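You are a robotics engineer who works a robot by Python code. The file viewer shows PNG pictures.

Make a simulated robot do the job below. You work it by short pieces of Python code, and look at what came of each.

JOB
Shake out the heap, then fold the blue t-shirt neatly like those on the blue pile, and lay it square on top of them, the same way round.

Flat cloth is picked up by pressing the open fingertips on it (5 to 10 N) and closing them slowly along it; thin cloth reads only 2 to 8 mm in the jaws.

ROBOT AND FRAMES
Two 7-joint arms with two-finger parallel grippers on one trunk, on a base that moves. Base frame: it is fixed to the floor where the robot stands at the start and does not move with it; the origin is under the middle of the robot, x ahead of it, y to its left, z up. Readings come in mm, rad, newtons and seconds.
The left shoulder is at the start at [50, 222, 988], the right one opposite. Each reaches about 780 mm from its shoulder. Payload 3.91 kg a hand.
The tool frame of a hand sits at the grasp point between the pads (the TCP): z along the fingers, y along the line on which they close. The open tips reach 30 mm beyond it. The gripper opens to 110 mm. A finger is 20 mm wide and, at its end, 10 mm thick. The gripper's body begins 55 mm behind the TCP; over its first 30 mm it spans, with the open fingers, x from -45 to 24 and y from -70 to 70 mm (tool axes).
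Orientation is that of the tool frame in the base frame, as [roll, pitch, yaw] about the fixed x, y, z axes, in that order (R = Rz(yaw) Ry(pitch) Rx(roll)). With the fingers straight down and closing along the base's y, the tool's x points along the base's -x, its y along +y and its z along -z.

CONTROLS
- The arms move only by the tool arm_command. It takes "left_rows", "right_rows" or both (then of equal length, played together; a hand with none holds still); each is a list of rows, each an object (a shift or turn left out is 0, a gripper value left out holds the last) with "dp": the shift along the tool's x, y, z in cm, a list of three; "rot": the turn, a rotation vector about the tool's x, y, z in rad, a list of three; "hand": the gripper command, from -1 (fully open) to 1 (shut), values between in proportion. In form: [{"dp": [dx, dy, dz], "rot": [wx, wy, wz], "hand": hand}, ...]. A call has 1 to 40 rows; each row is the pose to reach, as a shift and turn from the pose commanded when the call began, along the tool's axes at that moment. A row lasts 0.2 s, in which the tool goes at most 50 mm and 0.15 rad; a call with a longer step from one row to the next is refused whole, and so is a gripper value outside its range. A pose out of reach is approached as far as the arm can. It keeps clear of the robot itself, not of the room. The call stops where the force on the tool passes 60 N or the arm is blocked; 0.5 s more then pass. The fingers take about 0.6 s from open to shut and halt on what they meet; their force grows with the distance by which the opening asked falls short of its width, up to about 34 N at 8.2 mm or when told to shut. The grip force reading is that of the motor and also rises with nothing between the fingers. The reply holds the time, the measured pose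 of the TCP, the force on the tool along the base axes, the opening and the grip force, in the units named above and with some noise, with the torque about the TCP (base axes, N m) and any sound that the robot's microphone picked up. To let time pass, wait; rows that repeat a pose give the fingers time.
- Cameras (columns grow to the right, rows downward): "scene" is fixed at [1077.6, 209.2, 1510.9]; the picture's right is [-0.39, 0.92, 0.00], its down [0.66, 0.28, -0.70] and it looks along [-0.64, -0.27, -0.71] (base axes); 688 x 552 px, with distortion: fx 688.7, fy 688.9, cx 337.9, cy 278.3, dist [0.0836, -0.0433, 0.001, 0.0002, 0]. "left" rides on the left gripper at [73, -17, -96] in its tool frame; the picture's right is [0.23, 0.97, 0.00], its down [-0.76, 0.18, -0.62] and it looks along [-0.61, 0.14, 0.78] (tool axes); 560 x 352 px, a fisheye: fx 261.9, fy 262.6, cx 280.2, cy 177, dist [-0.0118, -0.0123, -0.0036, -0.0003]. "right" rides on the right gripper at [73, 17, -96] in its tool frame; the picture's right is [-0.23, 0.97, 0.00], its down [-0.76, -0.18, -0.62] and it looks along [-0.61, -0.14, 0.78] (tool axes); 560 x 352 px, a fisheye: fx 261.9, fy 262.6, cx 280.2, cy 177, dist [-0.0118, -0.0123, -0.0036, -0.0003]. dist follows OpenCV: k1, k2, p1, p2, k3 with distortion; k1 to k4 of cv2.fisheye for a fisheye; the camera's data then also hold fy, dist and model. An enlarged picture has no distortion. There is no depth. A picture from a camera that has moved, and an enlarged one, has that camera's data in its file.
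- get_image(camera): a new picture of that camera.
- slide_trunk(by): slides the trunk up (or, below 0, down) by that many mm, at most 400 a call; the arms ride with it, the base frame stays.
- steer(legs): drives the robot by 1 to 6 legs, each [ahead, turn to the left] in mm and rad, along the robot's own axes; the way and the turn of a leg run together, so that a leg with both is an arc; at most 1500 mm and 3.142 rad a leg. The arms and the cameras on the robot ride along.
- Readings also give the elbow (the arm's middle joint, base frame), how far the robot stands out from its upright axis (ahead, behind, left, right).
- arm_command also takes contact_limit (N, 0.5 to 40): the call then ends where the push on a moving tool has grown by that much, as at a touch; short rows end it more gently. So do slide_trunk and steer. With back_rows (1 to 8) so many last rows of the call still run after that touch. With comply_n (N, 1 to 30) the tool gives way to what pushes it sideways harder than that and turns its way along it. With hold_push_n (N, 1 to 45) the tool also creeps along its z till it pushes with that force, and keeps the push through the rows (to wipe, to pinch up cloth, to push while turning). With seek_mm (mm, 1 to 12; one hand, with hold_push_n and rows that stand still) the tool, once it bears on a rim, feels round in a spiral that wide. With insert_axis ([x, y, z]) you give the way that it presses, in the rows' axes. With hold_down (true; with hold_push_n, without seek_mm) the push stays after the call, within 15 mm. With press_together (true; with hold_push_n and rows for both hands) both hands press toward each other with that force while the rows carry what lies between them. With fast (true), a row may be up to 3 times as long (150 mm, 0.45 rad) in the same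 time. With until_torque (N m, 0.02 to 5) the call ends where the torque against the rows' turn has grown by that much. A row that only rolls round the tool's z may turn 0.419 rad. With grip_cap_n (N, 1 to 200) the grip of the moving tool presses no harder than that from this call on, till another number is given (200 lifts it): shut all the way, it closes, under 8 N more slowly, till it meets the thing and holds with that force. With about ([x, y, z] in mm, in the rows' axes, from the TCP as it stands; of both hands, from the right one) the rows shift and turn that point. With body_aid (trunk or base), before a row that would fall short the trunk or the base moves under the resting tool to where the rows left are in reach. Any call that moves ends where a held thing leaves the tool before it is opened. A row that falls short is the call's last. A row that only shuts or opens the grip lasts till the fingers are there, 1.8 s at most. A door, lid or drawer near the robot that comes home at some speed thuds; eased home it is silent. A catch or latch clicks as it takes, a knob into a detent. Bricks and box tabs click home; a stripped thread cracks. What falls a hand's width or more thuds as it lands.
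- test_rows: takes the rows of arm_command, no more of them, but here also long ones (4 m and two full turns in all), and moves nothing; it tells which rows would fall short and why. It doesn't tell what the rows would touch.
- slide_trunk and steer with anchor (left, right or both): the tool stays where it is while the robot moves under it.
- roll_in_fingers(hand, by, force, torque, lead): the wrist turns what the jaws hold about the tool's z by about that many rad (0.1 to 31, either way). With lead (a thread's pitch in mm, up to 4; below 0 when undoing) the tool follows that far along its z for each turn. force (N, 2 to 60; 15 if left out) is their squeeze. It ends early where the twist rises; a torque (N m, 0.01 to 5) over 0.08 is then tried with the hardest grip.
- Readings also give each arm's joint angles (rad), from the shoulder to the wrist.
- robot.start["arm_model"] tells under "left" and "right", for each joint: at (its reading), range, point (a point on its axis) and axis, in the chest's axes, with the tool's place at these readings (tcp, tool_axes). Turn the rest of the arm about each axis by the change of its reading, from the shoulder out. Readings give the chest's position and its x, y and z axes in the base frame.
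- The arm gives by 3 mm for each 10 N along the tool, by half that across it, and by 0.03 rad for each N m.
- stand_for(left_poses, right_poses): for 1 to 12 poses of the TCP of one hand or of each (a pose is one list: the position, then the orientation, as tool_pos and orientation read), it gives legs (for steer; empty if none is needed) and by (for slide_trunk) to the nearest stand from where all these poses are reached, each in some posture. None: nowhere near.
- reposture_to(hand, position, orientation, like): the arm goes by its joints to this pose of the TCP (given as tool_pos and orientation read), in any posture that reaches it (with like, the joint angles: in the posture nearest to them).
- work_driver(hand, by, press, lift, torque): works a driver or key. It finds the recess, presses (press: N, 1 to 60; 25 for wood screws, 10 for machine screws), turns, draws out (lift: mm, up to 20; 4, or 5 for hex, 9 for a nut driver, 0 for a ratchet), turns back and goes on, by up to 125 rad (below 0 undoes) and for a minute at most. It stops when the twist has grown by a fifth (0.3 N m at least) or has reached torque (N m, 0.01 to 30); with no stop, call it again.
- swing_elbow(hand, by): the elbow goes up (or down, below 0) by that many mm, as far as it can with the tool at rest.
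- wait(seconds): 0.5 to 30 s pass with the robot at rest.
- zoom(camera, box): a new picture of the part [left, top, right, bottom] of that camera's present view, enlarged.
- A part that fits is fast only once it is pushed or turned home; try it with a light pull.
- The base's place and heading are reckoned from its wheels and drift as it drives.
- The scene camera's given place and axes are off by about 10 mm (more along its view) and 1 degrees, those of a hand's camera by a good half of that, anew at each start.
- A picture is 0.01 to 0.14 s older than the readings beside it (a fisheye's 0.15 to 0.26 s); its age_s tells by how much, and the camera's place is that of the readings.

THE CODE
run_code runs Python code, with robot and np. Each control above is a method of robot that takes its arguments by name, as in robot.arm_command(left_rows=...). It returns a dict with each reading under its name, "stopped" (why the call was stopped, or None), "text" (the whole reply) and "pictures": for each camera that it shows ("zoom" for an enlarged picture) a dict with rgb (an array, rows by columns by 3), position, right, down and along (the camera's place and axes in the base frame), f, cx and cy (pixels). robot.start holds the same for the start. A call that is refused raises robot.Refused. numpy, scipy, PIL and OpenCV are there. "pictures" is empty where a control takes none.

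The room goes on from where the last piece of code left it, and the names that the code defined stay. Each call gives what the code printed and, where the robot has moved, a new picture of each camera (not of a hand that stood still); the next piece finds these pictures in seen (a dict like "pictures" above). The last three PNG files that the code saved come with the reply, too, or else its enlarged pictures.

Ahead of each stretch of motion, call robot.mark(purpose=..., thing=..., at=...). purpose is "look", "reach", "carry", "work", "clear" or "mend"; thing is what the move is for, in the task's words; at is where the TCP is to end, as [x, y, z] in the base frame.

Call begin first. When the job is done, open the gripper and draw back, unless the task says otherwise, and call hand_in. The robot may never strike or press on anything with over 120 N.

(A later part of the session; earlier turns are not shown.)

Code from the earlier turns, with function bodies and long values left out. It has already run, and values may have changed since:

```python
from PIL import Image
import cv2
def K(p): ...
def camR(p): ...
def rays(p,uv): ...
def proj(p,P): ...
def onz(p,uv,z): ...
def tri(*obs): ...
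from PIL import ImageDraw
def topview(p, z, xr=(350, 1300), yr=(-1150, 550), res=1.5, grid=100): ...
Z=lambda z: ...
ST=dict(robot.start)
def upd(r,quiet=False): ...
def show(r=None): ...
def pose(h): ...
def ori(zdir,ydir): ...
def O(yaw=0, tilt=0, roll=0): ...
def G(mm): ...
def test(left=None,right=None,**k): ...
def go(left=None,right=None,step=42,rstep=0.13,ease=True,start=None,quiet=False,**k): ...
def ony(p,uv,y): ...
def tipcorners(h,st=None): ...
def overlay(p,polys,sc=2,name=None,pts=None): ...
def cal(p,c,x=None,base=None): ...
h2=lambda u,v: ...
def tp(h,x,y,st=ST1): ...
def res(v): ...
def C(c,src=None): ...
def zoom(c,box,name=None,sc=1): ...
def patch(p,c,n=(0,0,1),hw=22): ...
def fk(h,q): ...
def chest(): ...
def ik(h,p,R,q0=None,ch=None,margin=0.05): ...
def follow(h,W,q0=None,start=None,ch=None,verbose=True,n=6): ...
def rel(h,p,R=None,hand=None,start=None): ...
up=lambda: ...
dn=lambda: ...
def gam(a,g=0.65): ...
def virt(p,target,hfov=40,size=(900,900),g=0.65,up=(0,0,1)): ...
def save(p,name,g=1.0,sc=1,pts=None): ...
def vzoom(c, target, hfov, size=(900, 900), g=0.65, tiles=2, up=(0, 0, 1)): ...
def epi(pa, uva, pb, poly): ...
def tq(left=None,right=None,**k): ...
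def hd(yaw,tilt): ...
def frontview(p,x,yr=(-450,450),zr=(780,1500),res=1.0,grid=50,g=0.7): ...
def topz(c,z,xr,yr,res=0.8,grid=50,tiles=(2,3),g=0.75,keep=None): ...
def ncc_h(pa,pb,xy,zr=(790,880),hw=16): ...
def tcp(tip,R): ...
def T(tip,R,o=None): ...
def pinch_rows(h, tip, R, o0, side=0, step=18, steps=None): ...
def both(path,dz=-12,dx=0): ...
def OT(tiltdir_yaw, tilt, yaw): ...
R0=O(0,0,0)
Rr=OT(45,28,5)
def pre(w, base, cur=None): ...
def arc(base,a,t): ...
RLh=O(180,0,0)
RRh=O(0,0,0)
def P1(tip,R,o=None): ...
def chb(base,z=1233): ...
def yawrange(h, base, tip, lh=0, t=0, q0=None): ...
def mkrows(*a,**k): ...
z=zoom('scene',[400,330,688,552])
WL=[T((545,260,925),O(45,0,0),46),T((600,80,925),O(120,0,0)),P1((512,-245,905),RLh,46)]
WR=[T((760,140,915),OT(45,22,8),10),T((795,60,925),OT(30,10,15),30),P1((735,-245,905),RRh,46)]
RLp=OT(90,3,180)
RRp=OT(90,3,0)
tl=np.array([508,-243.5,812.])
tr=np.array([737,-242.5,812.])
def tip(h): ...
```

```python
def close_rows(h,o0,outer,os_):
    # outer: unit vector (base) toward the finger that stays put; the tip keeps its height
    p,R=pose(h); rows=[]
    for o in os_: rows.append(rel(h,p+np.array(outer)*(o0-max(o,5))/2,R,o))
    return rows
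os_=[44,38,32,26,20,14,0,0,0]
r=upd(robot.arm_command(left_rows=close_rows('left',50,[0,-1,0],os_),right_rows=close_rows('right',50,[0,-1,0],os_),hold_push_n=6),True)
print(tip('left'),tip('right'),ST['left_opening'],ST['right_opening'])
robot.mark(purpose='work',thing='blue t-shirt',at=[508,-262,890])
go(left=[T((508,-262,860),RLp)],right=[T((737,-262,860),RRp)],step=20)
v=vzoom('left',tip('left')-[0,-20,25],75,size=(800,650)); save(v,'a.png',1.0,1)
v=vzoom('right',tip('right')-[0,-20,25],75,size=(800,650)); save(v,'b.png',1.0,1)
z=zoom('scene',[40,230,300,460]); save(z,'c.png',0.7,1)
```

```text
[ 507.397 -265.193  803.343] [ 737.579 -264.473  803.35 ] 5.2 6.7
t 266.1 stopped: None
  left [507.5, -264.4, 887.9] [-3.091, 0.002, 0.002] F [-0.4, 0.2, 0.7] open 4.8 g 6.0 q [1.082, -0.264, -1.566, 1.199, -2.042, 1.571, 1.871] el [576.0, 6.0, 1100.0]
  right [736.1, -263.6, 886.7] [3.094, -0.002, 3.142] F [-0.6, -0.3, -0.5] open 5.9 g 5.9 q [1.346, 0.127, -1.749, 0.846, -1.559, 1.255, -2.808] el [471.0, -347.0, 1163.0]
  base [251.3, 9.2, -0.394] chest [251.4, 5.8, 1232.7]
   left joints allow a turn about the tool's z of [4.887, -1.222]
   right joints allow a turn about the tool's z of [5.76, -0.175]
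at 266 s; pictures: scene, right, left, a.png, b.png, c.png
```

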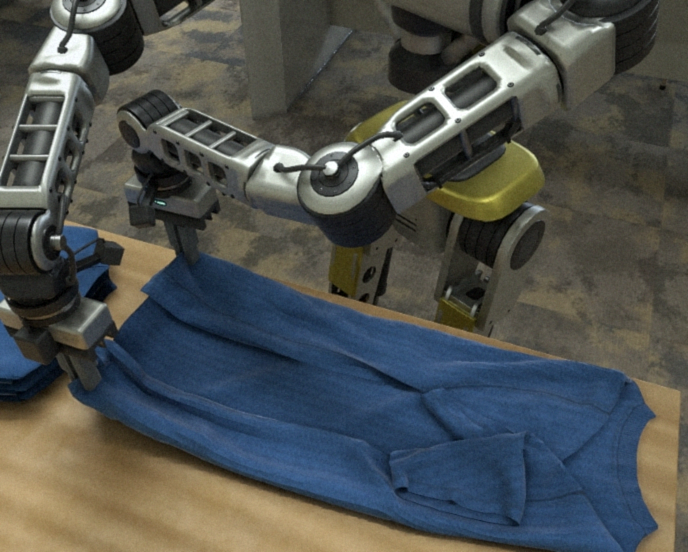

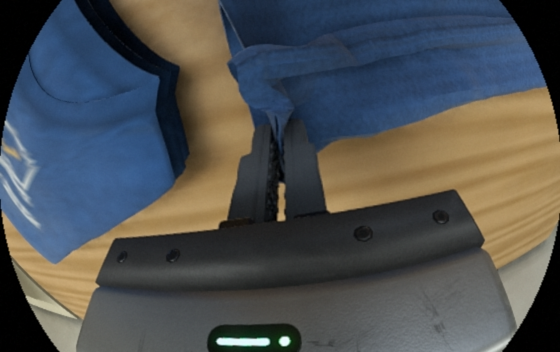

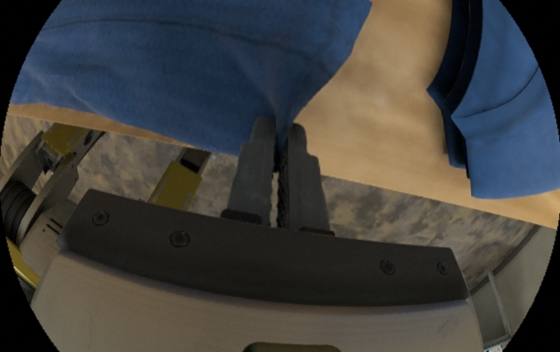

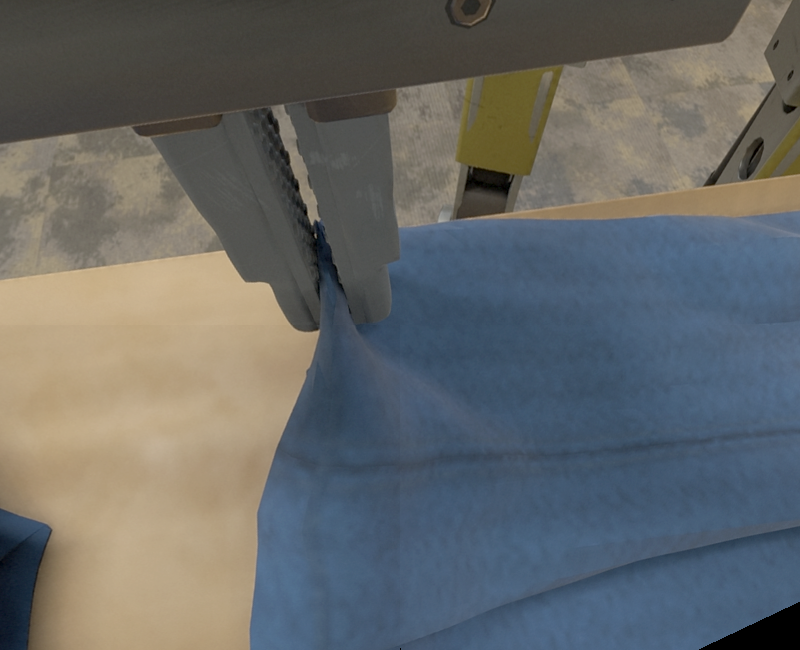

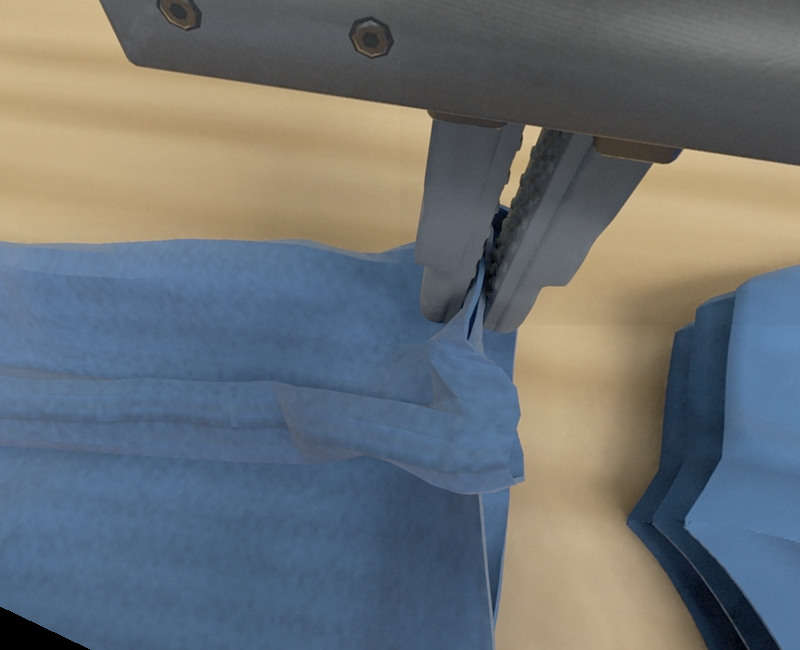

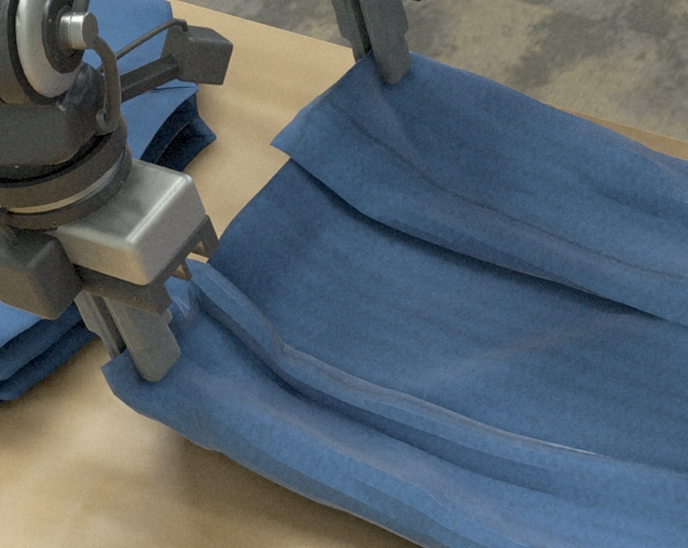

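```python
print(r['text'] if isinstance(r,dict) and 'text' in r else r)
v=vzoom('left',np.array([620,-255,825.]),80,size=(800,650)); save(v,'a.png',1.0,1)
v=vzoom('right',np.array([690,-265,825.]),60,size=(800,650)); save(v,'b.png',1.0,1)
```

```text
clock: 264.0
left_tool_pos: [507.4, -266.8, 833.3]
left_orientation: [-3.088, 0.0, 0.002]
left_wrist_force: [-1.6, 2.0, 5.2]
left_mean force: [-1.75, 2.77, 7.4]
left_moment: [0.05, -0.36, -0.05]
left_opening: 5.2
left_grasp_force: 7.2
left_joint angles: [0.997, -0.307, -1.63, 1.035, -2.094, 1.456, 1.801]
left_elbow: [556.0, 1.0, 1081.0]
right_tool_pos: [737.7, -266.2, 833.3]
right_orientation: [3.084, -0.004, 3.142]
right_wrist_force: [-1.7, 2.2, 6.9]
right_mean force: [-1.43, 1.86, 6.11]
right_moment: [0.19, 0.08, 0.25]
right_opening: 6.7
right_grasp_force: 8.3
right_joint angles: [1.234, 0.028, -1.751, 0.606, -1.552, 1.18, -2.946]
right_elbow: [474.0, -317.0, 1131.0]
left joints allow a turn about the tool's z of: [4.887, -1.222]
right joints allow a turn about the tool's z of: [5.934, 0.0]
trunk travel left (down, up): [-475.0, 8.0]
robot x, y, heading: [251.3, 9.2, -0.394]
stands out: [610.0, 290.0, 290.0, 290.0]
chest position: [250.7, 6.7, 1232.7]
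chest axes: [[0.9222, -0.3868, 0.001], [0.3868, 0.9222, -0.0006], [-0.0007, 0.001, 1.0]]
at 266 s; pictures: a.png, b.png
```

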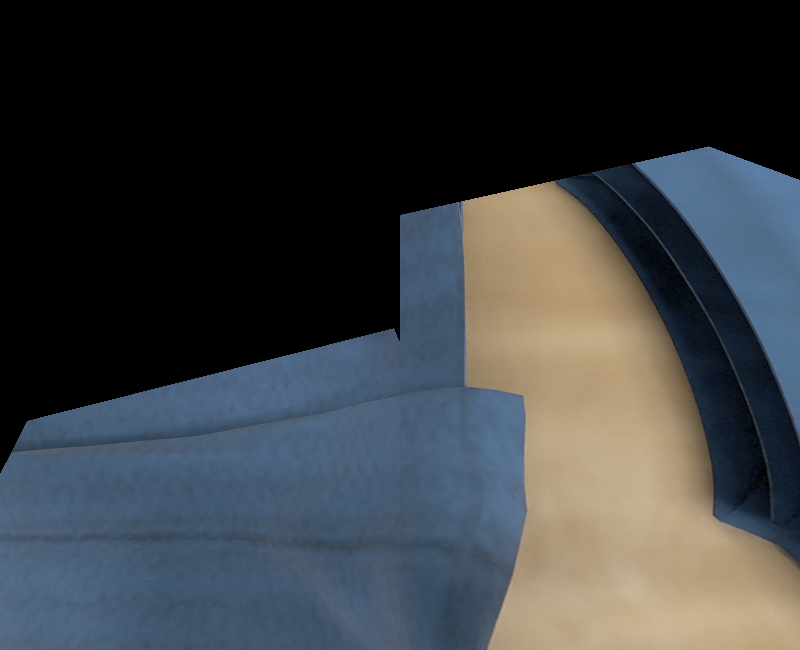

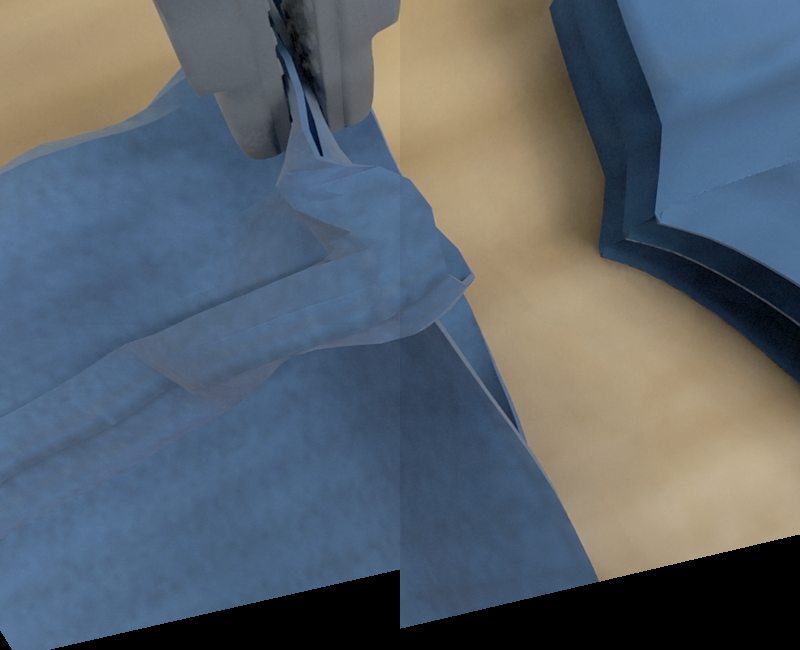

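```python
RLv=O(180,0,0); RRv=O(0,0,0)
WL=[T((507,-266,900),RLp,0),T((506,-270,1020),RLp,0),T((506,-268,1135),RLv,0)]
WR=[T((738,-266,900),RRp,0),T((740,-270,1020),RRp,0),T((740,-268,1135),RRv,0)]
print(tq(left=WL,right=WR,step=22))
```

```text
14 left hand would fall short: row 13, 14 (row 13: the arm would meet the other arm; short by 5.0 mm and 0.0 rad; another posture of the arm reaches the last pose; with body
at 266 s; pictures: scene
```

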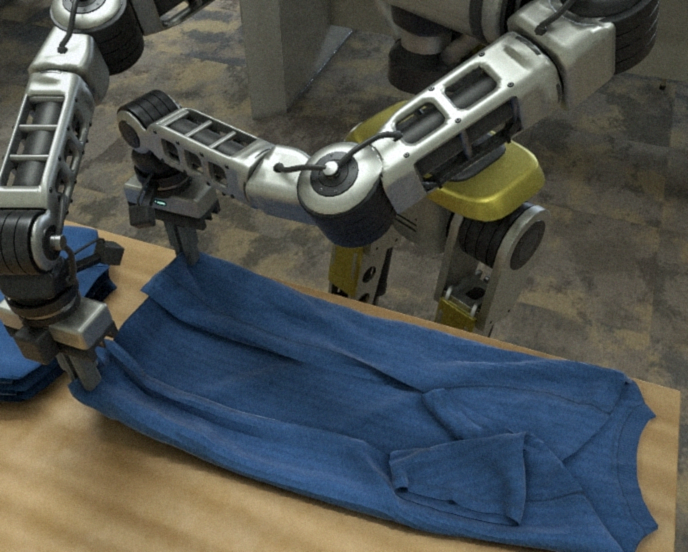

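```python
for (yy,zz) in ((-250,1135),(-240,1145),(-268,1100),(-225,1160)):
    WL=[T((507,-266,900),RLp,0),T((506,-270,1020),RLp,0),T((506,yy,zz),RLv,0)]
    WR=[T((738,-266,900),RRp,0),T((740,-270,1020),RRp,0),T((740,yy,zz),RRv,0)]
    print(yy,zz,tq(left=WL,right=WR,step=22))
# later stand
for hd in (-5,5,12):
    Bq=(251.3,9.2,np.radians(hd))
    for (yy,zz) in ((-200,1120),(-130,1090),(-60,1040)):
        a=[T((506,-266,1000),RLv),pre(T((500,yy,zz),RLv),Bq),pre(T((485,40,950),RLv),Bq),pre(T((478,100,803),RLv),Bq)]
        b=[T((740,-266,1000),RRv),pre(T((734,yy,zz),RRv),Bq),pre(T((718,50,950),RRv),Bq),pre(T((708,125,803),RRv),Bq)]
        print(hd,yy,zz,tq(left=a,right=b))
```

```text
-250 1135 14 left hand would fall short: row 13, 14 (row 13: the arm would meet the other arm; short by 5.0 mm and 0.0 rad; another posture of the arm reaches the last pose; with body
-240 1145 15 OK
-268 1100 13 OK
-225 1160 16 OK
-5 -200 1120 20 right hand would fall short: row 19, 20 (row 19: the arm would meet the robot's body; short by 13.0 mm and 0.0 rad; the last pose is in reach with the trunk moved by -100
-5 -130 1090 18 right hand would fall short: row 17, 18 (row 17: the arm would meet the robot's body; short by 14.0 mm and 0.0 rad; the last pose is in reach with the trunk moved by -100
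-5 -60 1040 16 right hand would fall short: row 15, 16 (row 15: the arm would meet the robot's body; short by 14.0 mm and 0.0 rad; the last pose is in reach with the trunk moved by -100
5 -200 1120 22 left hand would fall short: row 9, 10 (row 9: joint 2 at its end (1 is at the shoulder); short by 27.0 mm and 0.07 rad; another posture of the arm reaches the last pose; 
5 -130 1090 19 OK
5 -60 1040 16 OK
12 -200 1120 24 left hand would fall short: row 9, 10, 11, 12, 13 (row 9: joint 2 at its end (1 is at the shoulder); short by 29.0 mm and 0.07 rad; another posture of the arm reaches the
12 -130 1090 20 OK
12 -60 1040 17 OK
at 266 s; pictures: scene
```

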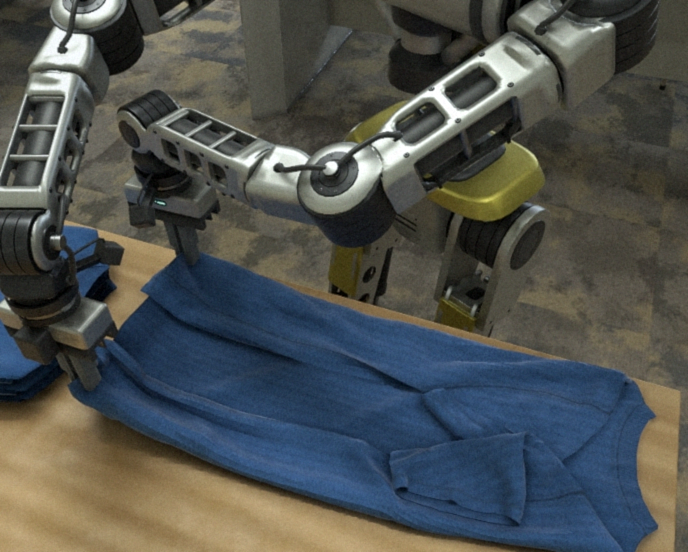

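```python
WL=[T((507,-266,900),RLp,0),T((506,-270,1020),RLp,0),T((506,-264,1095),RLv,0),T((506,-236,1145),RLv,0)]
WR=[T((738,-266,900),RRp,0),T((740,-270,1020),RRp,0),T((740,-264,1095),RRv,0),T((740,-236,1145),RRv,0)]
t=tq(left=WL,right=WR,step=24); print(t)
if 'OK' in t:
    rows=mkrows({'left':WL,'right':WR},step=24)
    for rr in rows.values():
        for x in rr: x['hand']=1.0
    robot.mark(purpose='work',thing='blue t-shirt',at=[506,-236,1175])
    upd(robot.arm_command(**rows))
    topz('scene',806,(400,900),(-450,460),res=0.8).save('c.png')
```

```text
14 OK
t 269.3 stopped: None
  left [505.5, -236.4, 1174.6] [3.14, -0.004, -0.007] F [0.3, 1.7, 0.7] open 4.8 g 6.7 q [1.864, -0.143, -1.417, 1.457, -1.295, 1.707, 2.032] el [616.0, 27.0, 1320.0]
  right [739.4, -236.8, 1174.9] [3.135, 0.002, 3.142] F [-0.4, 0.1, -0.1] open 5.5 g 5.5 q [1.834, 0.096, -1.574, 0.906, -1.37, 1.744, -2.712] el [474.0, -338.0, 1310.0]
  base [251.3, 9.2, -0.394] chest [251.5, 5.7, 1232.5]
   left joints allow a turn about the tool's z of [0.349, 0.0]
   right joints allow a turn about the tool's z of [5.76, -0.175]
at 270 s; pictures: scene, right, left, c.png
```

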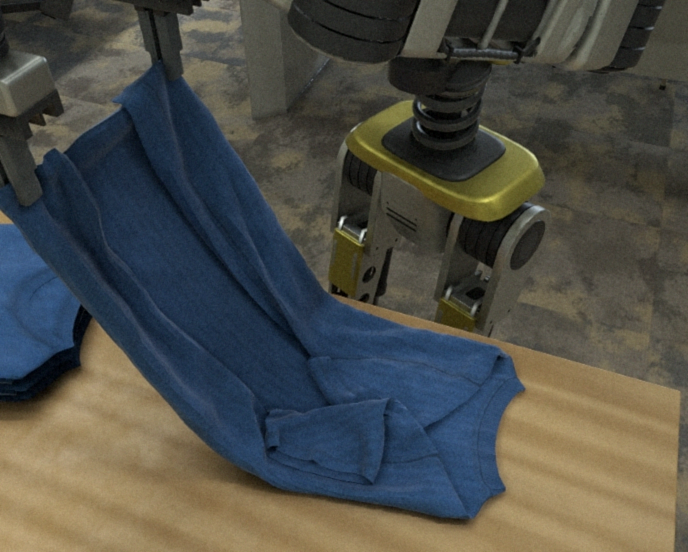

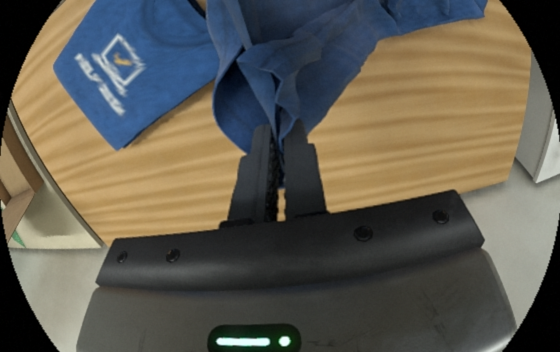

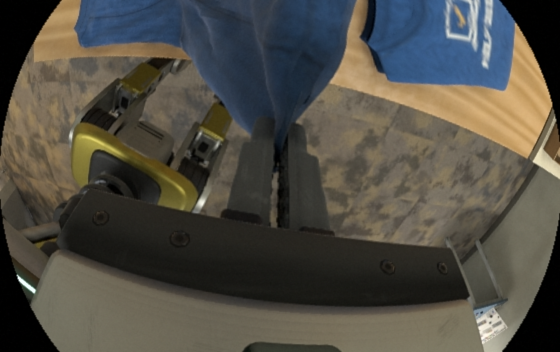

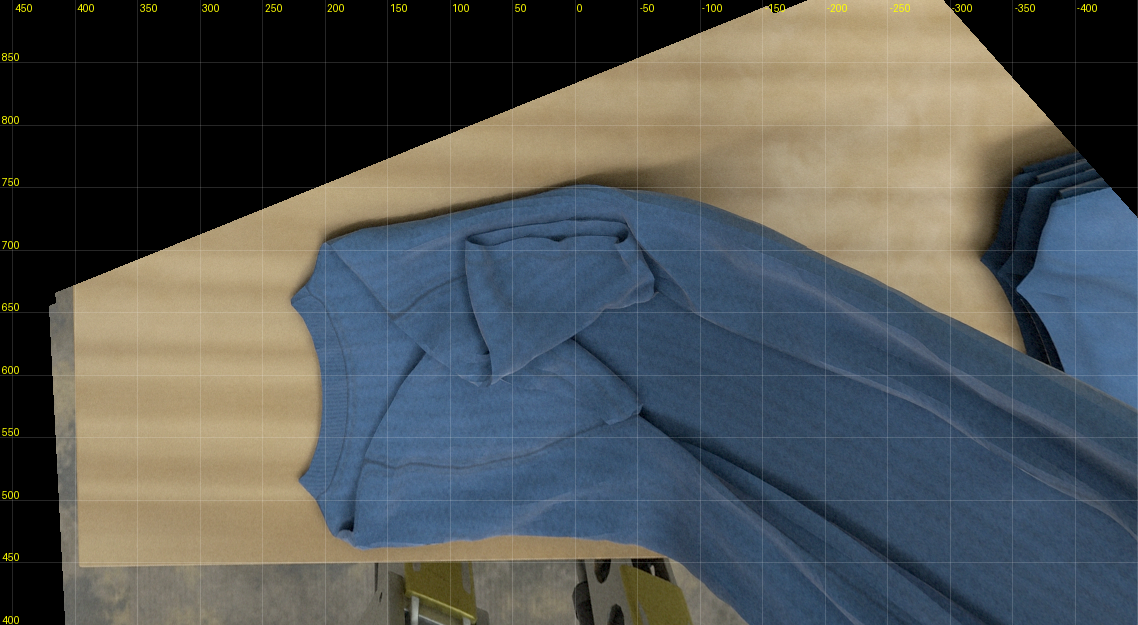

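```python
for hd in (10,14,18):
    Bq=(251.3,9.2,np.radians(hd))
    Ra=O(185,0,0); Rb=O(5,0,0)
    a=[T((503,-115,1098),RLv)]+[pre(w,Bq) for w in (T((503,-115,1098),RLv),T((490,0,1045),Ra),T((480,100,955),Ra),T((474,155,850),Ra),T((484,170,803),Ra),T((484,190,803),Ra))]
    b=[T((737,-105,1098),RRv)]+[pre(w,Bq) for w in (T((737,-105,1098),RRv),T((722,15,1045),Rb),T((711,118,955),Rb),T((704,172,850),Rb),T((700,185,803),Rb),T((700,205,803),Rb))]
    print(hd,tq(left=a,right=b))
```

```text
10 23 right hand would fall short: row 23 (row 23: joint 2 at its end (1 is at the shoulder); short by 5.0 mm and 0.0 rad; the last pose is in reach with the trunk moved by -50
14 24 OK
18 25 left hand would fall short: row 13 (row 13: joint 2 at its end (1 is at the shoulder); short by 4.0 mm and 0.035 rad; another posture of the arm reaches the last pose; wi
at 270 s; pictures: scene
```

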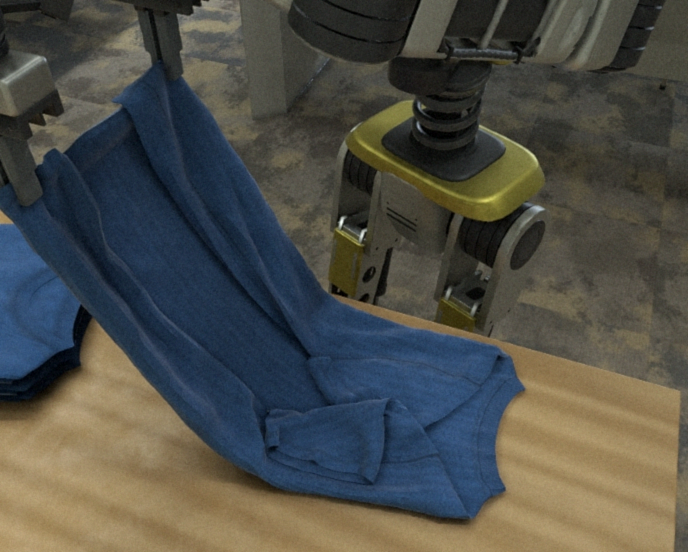

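```python
Ra=O(183,0,0); Rb=O(3,0,0)
WL=[T((505,-160,1120),RLv),T((499,-75,1085),Ra)]
WR=[T((739,-155,1120),RRv),T((733,-63,1085),Rb)]
t=tq(left=WL,right=WR,step=26); print(t)
if 'OK' in t:
    robot.mark(purpose='work',thing='blue t-shirt',at=[476,158,870])
    go(left=WL,right=WR,step=26,quiet=True)
    r=upd(robot.steer(legs=[[0,float(np.radians(15)+0.394)]],anchor='both'))
    topz('scene',806,(400,900),(-450,460),res=0.8).save('c.png')
```

```text
9 OK
t 278.8 stopped: None
  left [497.8, -76.8, 1115.0] [-3.136, 0.002, 0.045] F [-0.3, -0.5, 1.1] open 4.8 g 6.7 q [1.768, -0.264, -1.449, 1.744, -1.368, 1.609, 1.817] el [537.0, 208.0, 1291.0]
  right [732.2, -68.3, 1114.2] [-3.138, 0.004, -3.098] F [-2.3, -0.6, 1.4] open 5.5 g 5.6 q [1.948, 0.761, -1.836, 1.758, -1.311, 1.525, -1.981] el [610.0, -329.0, 1313.0]
  base [248.9, 3.7, 0.244] chest [251.4, 5.6, 1233.5]
at 279 s; pictures: scene, right, left, c.png
```

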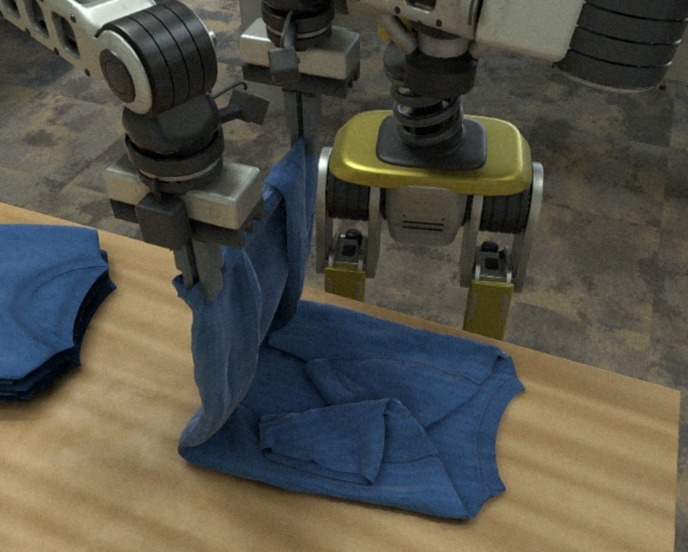

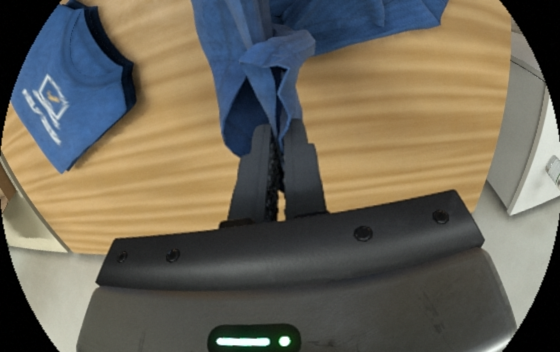

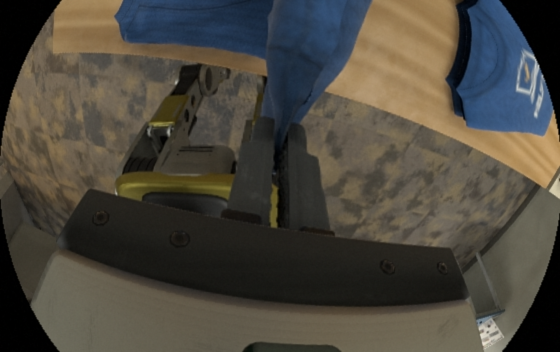

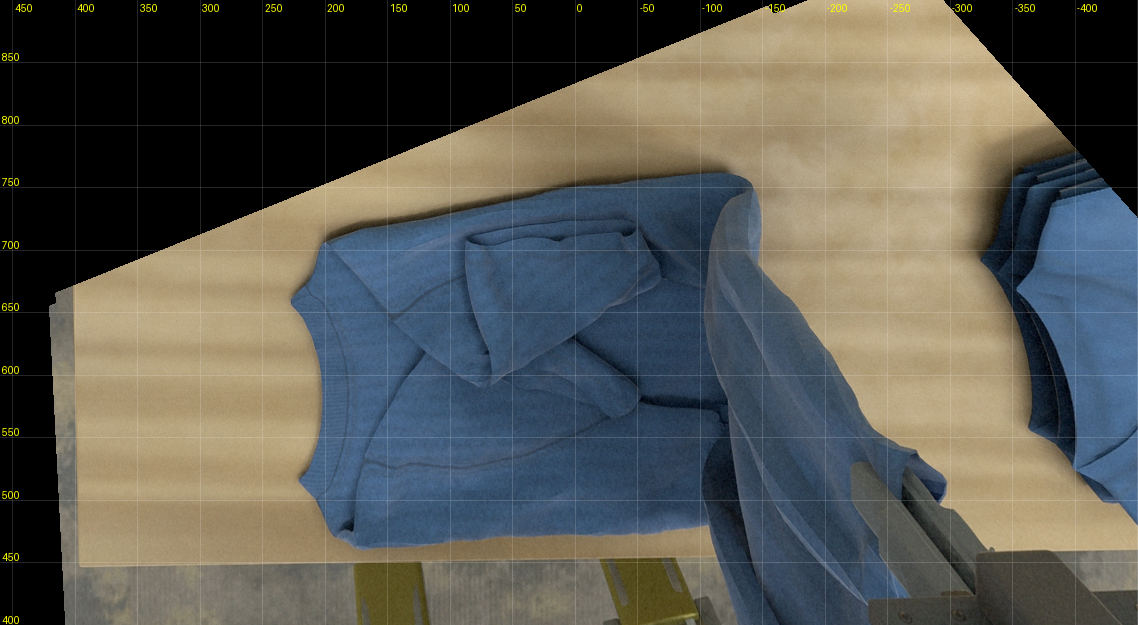

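```python
z=zoom('scene',[130,110,400,480]); save(z,'a.png',0.6,2)
v=vzoom('right',np.array([690,-80,900.]),70,size=(800,800),up=(1,0,0)); save(v,'b.png',1.0,1)
v=vzoom('left',np.array([530,-80,900.]),70,size=(800,800),up=(1,0,0)); save(v,'c.png',1.0,1)
```

```text
at 279 s; pictures: a.png, b.png, c.png
```

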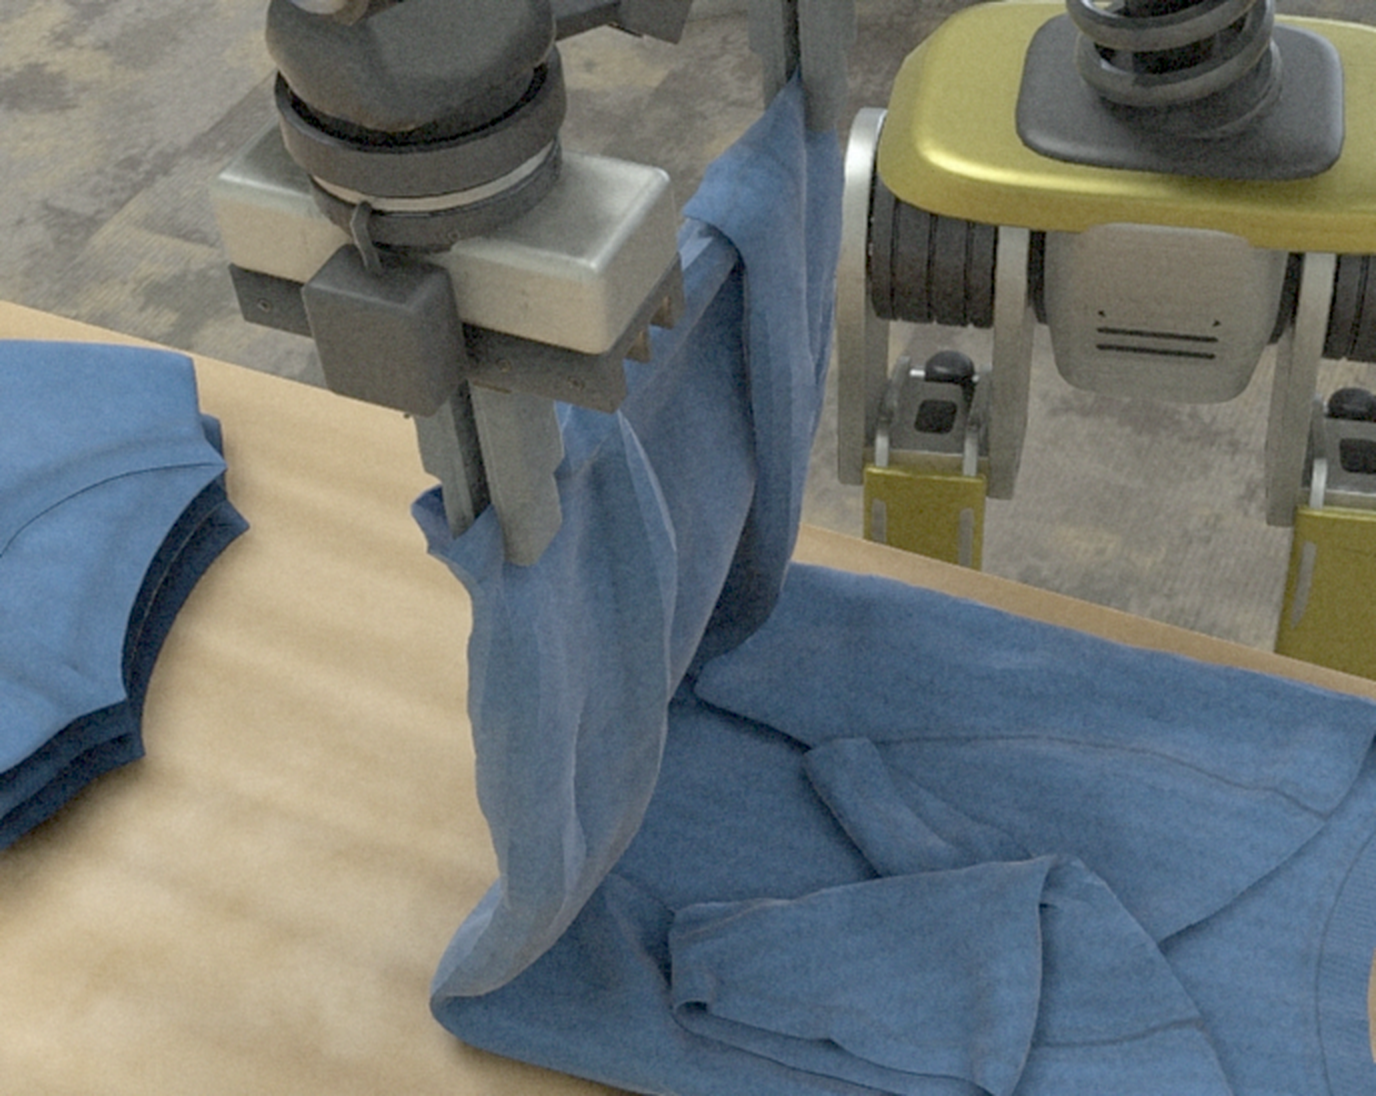

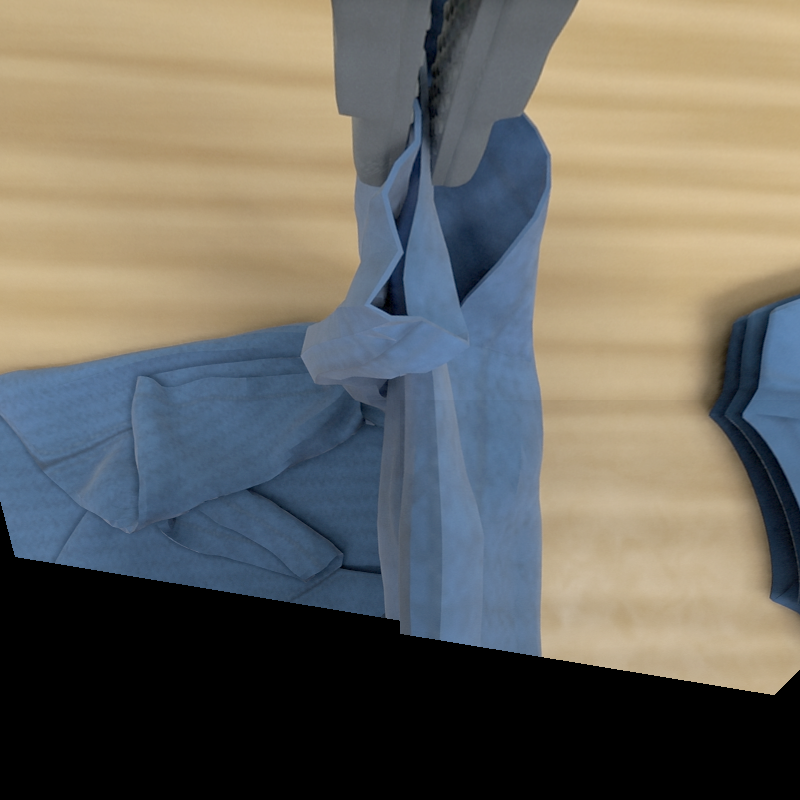

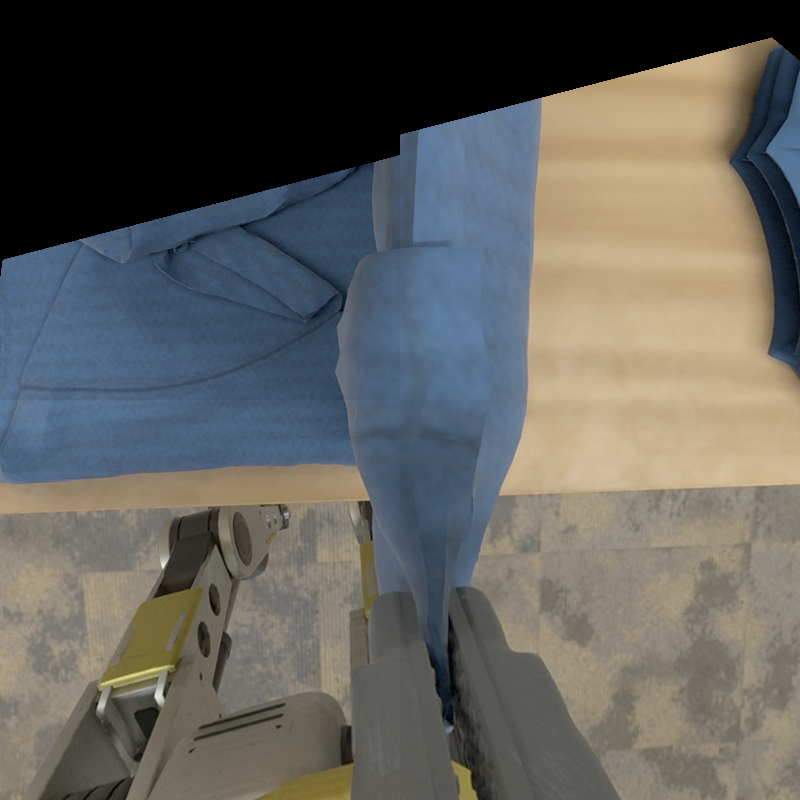

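```python
Ra=O(184,0,0); Rb=O(4,0,0)
WL=[T((490,0,1045),Ra),T((481,75,980),Ra),T((475,118,912),Ra)]
WR=[T((724,12,1045),Rb),T((715,88,980),Rb),T((709,131,912),Rb)]
t=tq(left=WL,right=WR,step=24); print(t)
if 'OK' in t:
    robot.mark(purpose='work',thing='blue t-shirt',at=[472,145,860])
    go(left=WL,right=WR,step=24)
    topz('scene',806,(400,850),(-250,300),res=0.6).save('c.png')
    topz('left',804,(420,640),(20,280),res=0.35).save('a.png')
    topz('right',804,(560,780),(20,280),res=0.35).save('b.png')
```

```text
13 OK
t 282.5 stopped: None
  left [474.5, 118.3, 942.1] [-3.14, 0.0, 0.07] F [-1.4, 0.4, 2.2] open 4.8 g 6.6 q [1.468, 0.403, -1.904, 2.299, -1.895, 1.361, 1.766] el [491.0, 399.0, 1199.0]
  right [708.7, 131.0, 941.7] [3.138, -0.002, -3.075] F [-0.6, -1.5, 2.2] open 5.5 g 5.6 q [1.56, 0.106, -1.913, 1.283, -1.478, 1.236, -1.796] el [647.0, -136.0, 1224.0]
  base [248.9, 3.7, 0.244] chest [251.4, 5.8, 1233.9]
   left joints allow a turn about the tool's z of [4.887, -1.571]
   right joints allow a turn about the tool's z of [4.887, -1.047]
at 283 s; pictures: scene, right, left, c.png, a.png, b.png
```

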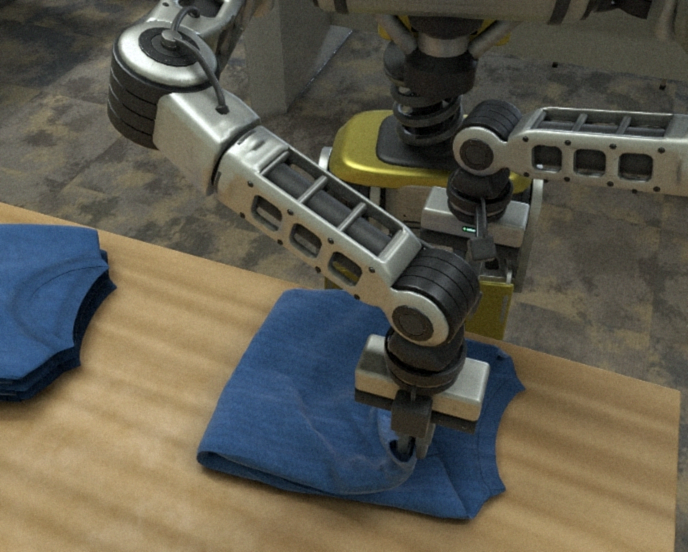

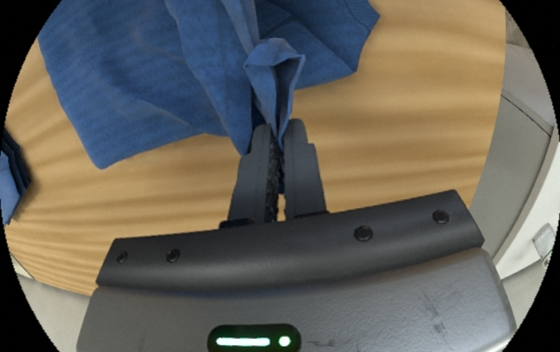

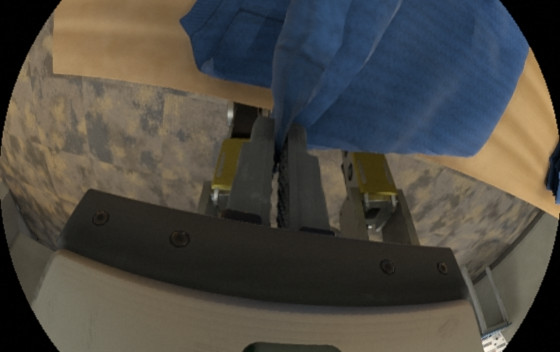

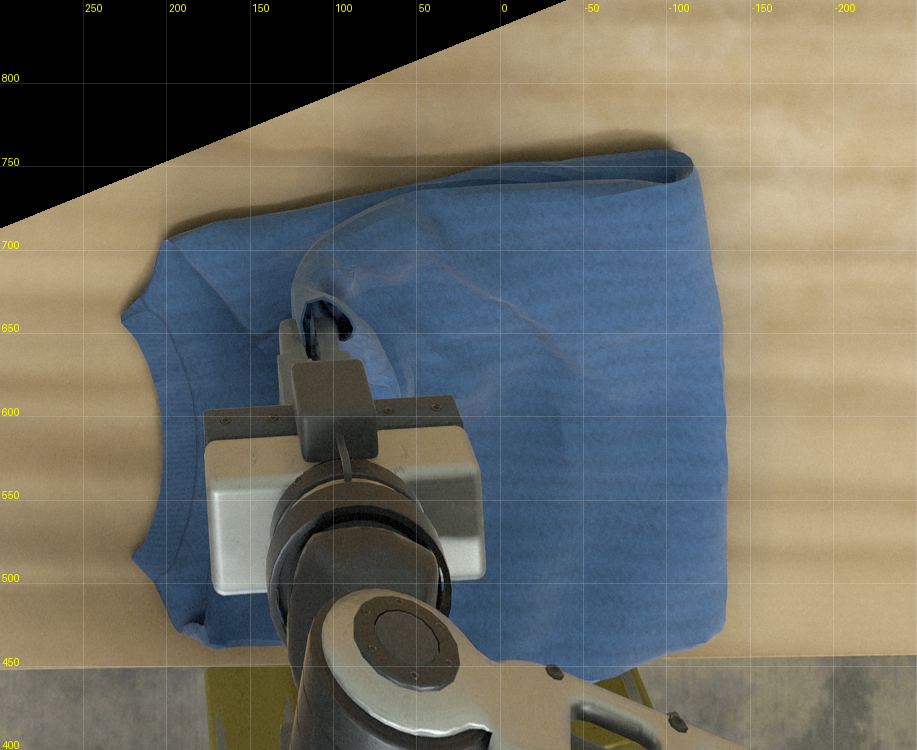

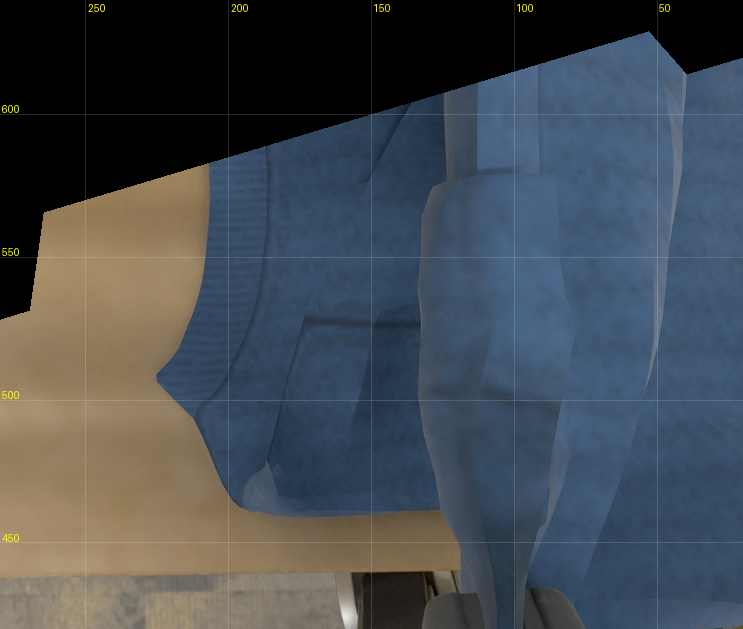

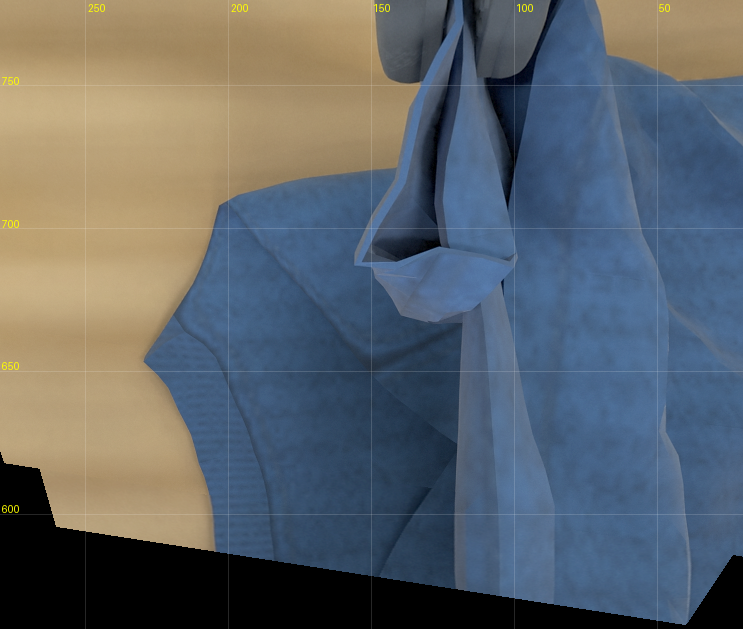

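```python
z=zoom('scene',[180,380,520,540]); 
def planeview(p,A,B,sr,zr,res=0.4,name='a.png'):
    A=np.array(A,float);B=np.array(B,float); u=(B-A)/np.linalg.norm(B-A)
    ss=np.arange(sr[0],sr[1],res); zs=np.arange(zr[1],zr[0],-res); Z,S=np.meshgrid(zs,ss,indexing='ij')
    P=np.c_[A[0]+S.ravel()*u[0],A[1]+S.ravel()*u[1],Z.ravel()]
    uv=proj(p,P).astype(np.float32)
    im=Image.fromarray(gam(cv2.remap(p['rgb'],uv[:,0].reshape(S.shape),uv[:,1].reshape(S.shape),cv2.INTER_CUBIC),0.6)); d=ImageDraw.Draw(im,'RGBA')
    for s_ in range(int(np.ceil(sr[0]/25)*25),int(sr[1]),25): c=(s_-sr[0])/res; d.line([(c,0),(c,im.height)],fill=(255,255,255,40)); d.text((c+2,2),str(s_),fill=(255,255,0,255))
    for z_ in range(int(np.ceil(zr[0]/25)*25),int(zr[1]),25): c=(zr[1]-z_)/res; d.line([(0,c),(im.width,c)],fill=(255,255,255,40)); d.text((2,c-11),str(z_),fill=(255,255,0,255))
    im.save(name)
planeview(z,(760,-115),(728,131),(-30,380),(770,960))
z2=zoom('scene',[330,400,460,520]); save(z2,'b.png',0.6,1)
```

```text
at 283 s; pictures: a.png, b.png
```

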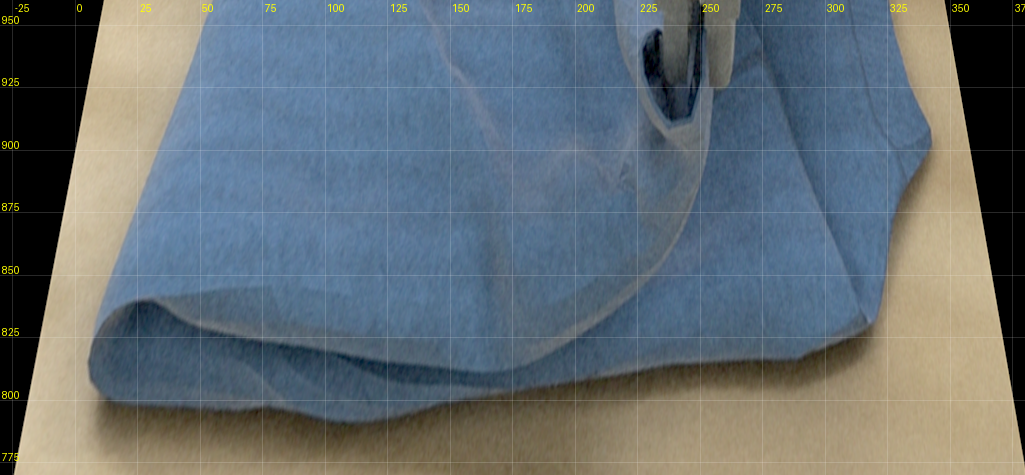

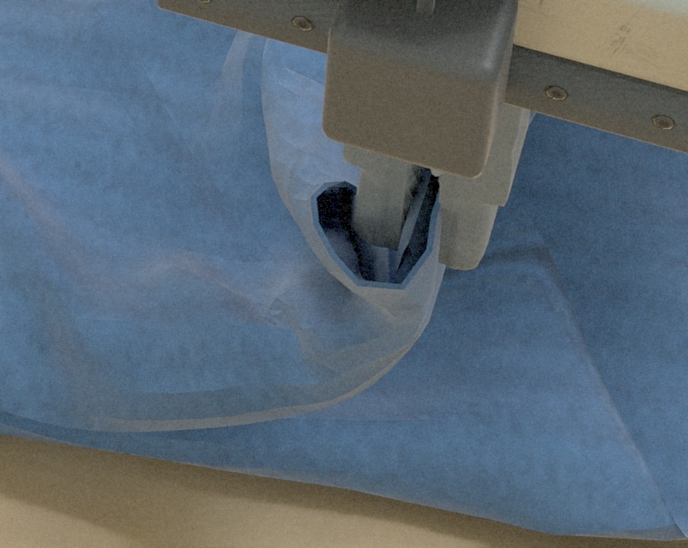

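```python
WL=[T((475,138,868),Ra),T((474,150,828),Ra)]
WR=[T((706,151,868),Rb),T((703,163,828),Rb)]
WL2=[T((474,162,825),Ra,30),T((473,190,825),Ra,36),T((477,195,850),Ra,48),T((484,180,885),Ra,50)]
WR2=[T((702,175,826),Rb,30),T((700,200,829),Rb,36),T((698,204,852),Rb,48),T((694,190,885),Rb,50)]
t=tq(left=WL+WL2,right=WR+WR2,step=18); print(t)
if 'OK' in t:
    go(left=WL,right=WR,step=18,quiet=True)
    z=zoom('scene',[180,330,540,540]); save(z,'a.png',0.6,1)
    topz('left',815,(420,640),(60,280),res=0.35).save('b.png')
    topz('right',815,(560,780),(60,280),res=0.35).save('c.png')
```

```text
12 OK
at 284 s; pictures: scene, right, left, a.png, b.png, c.png
```

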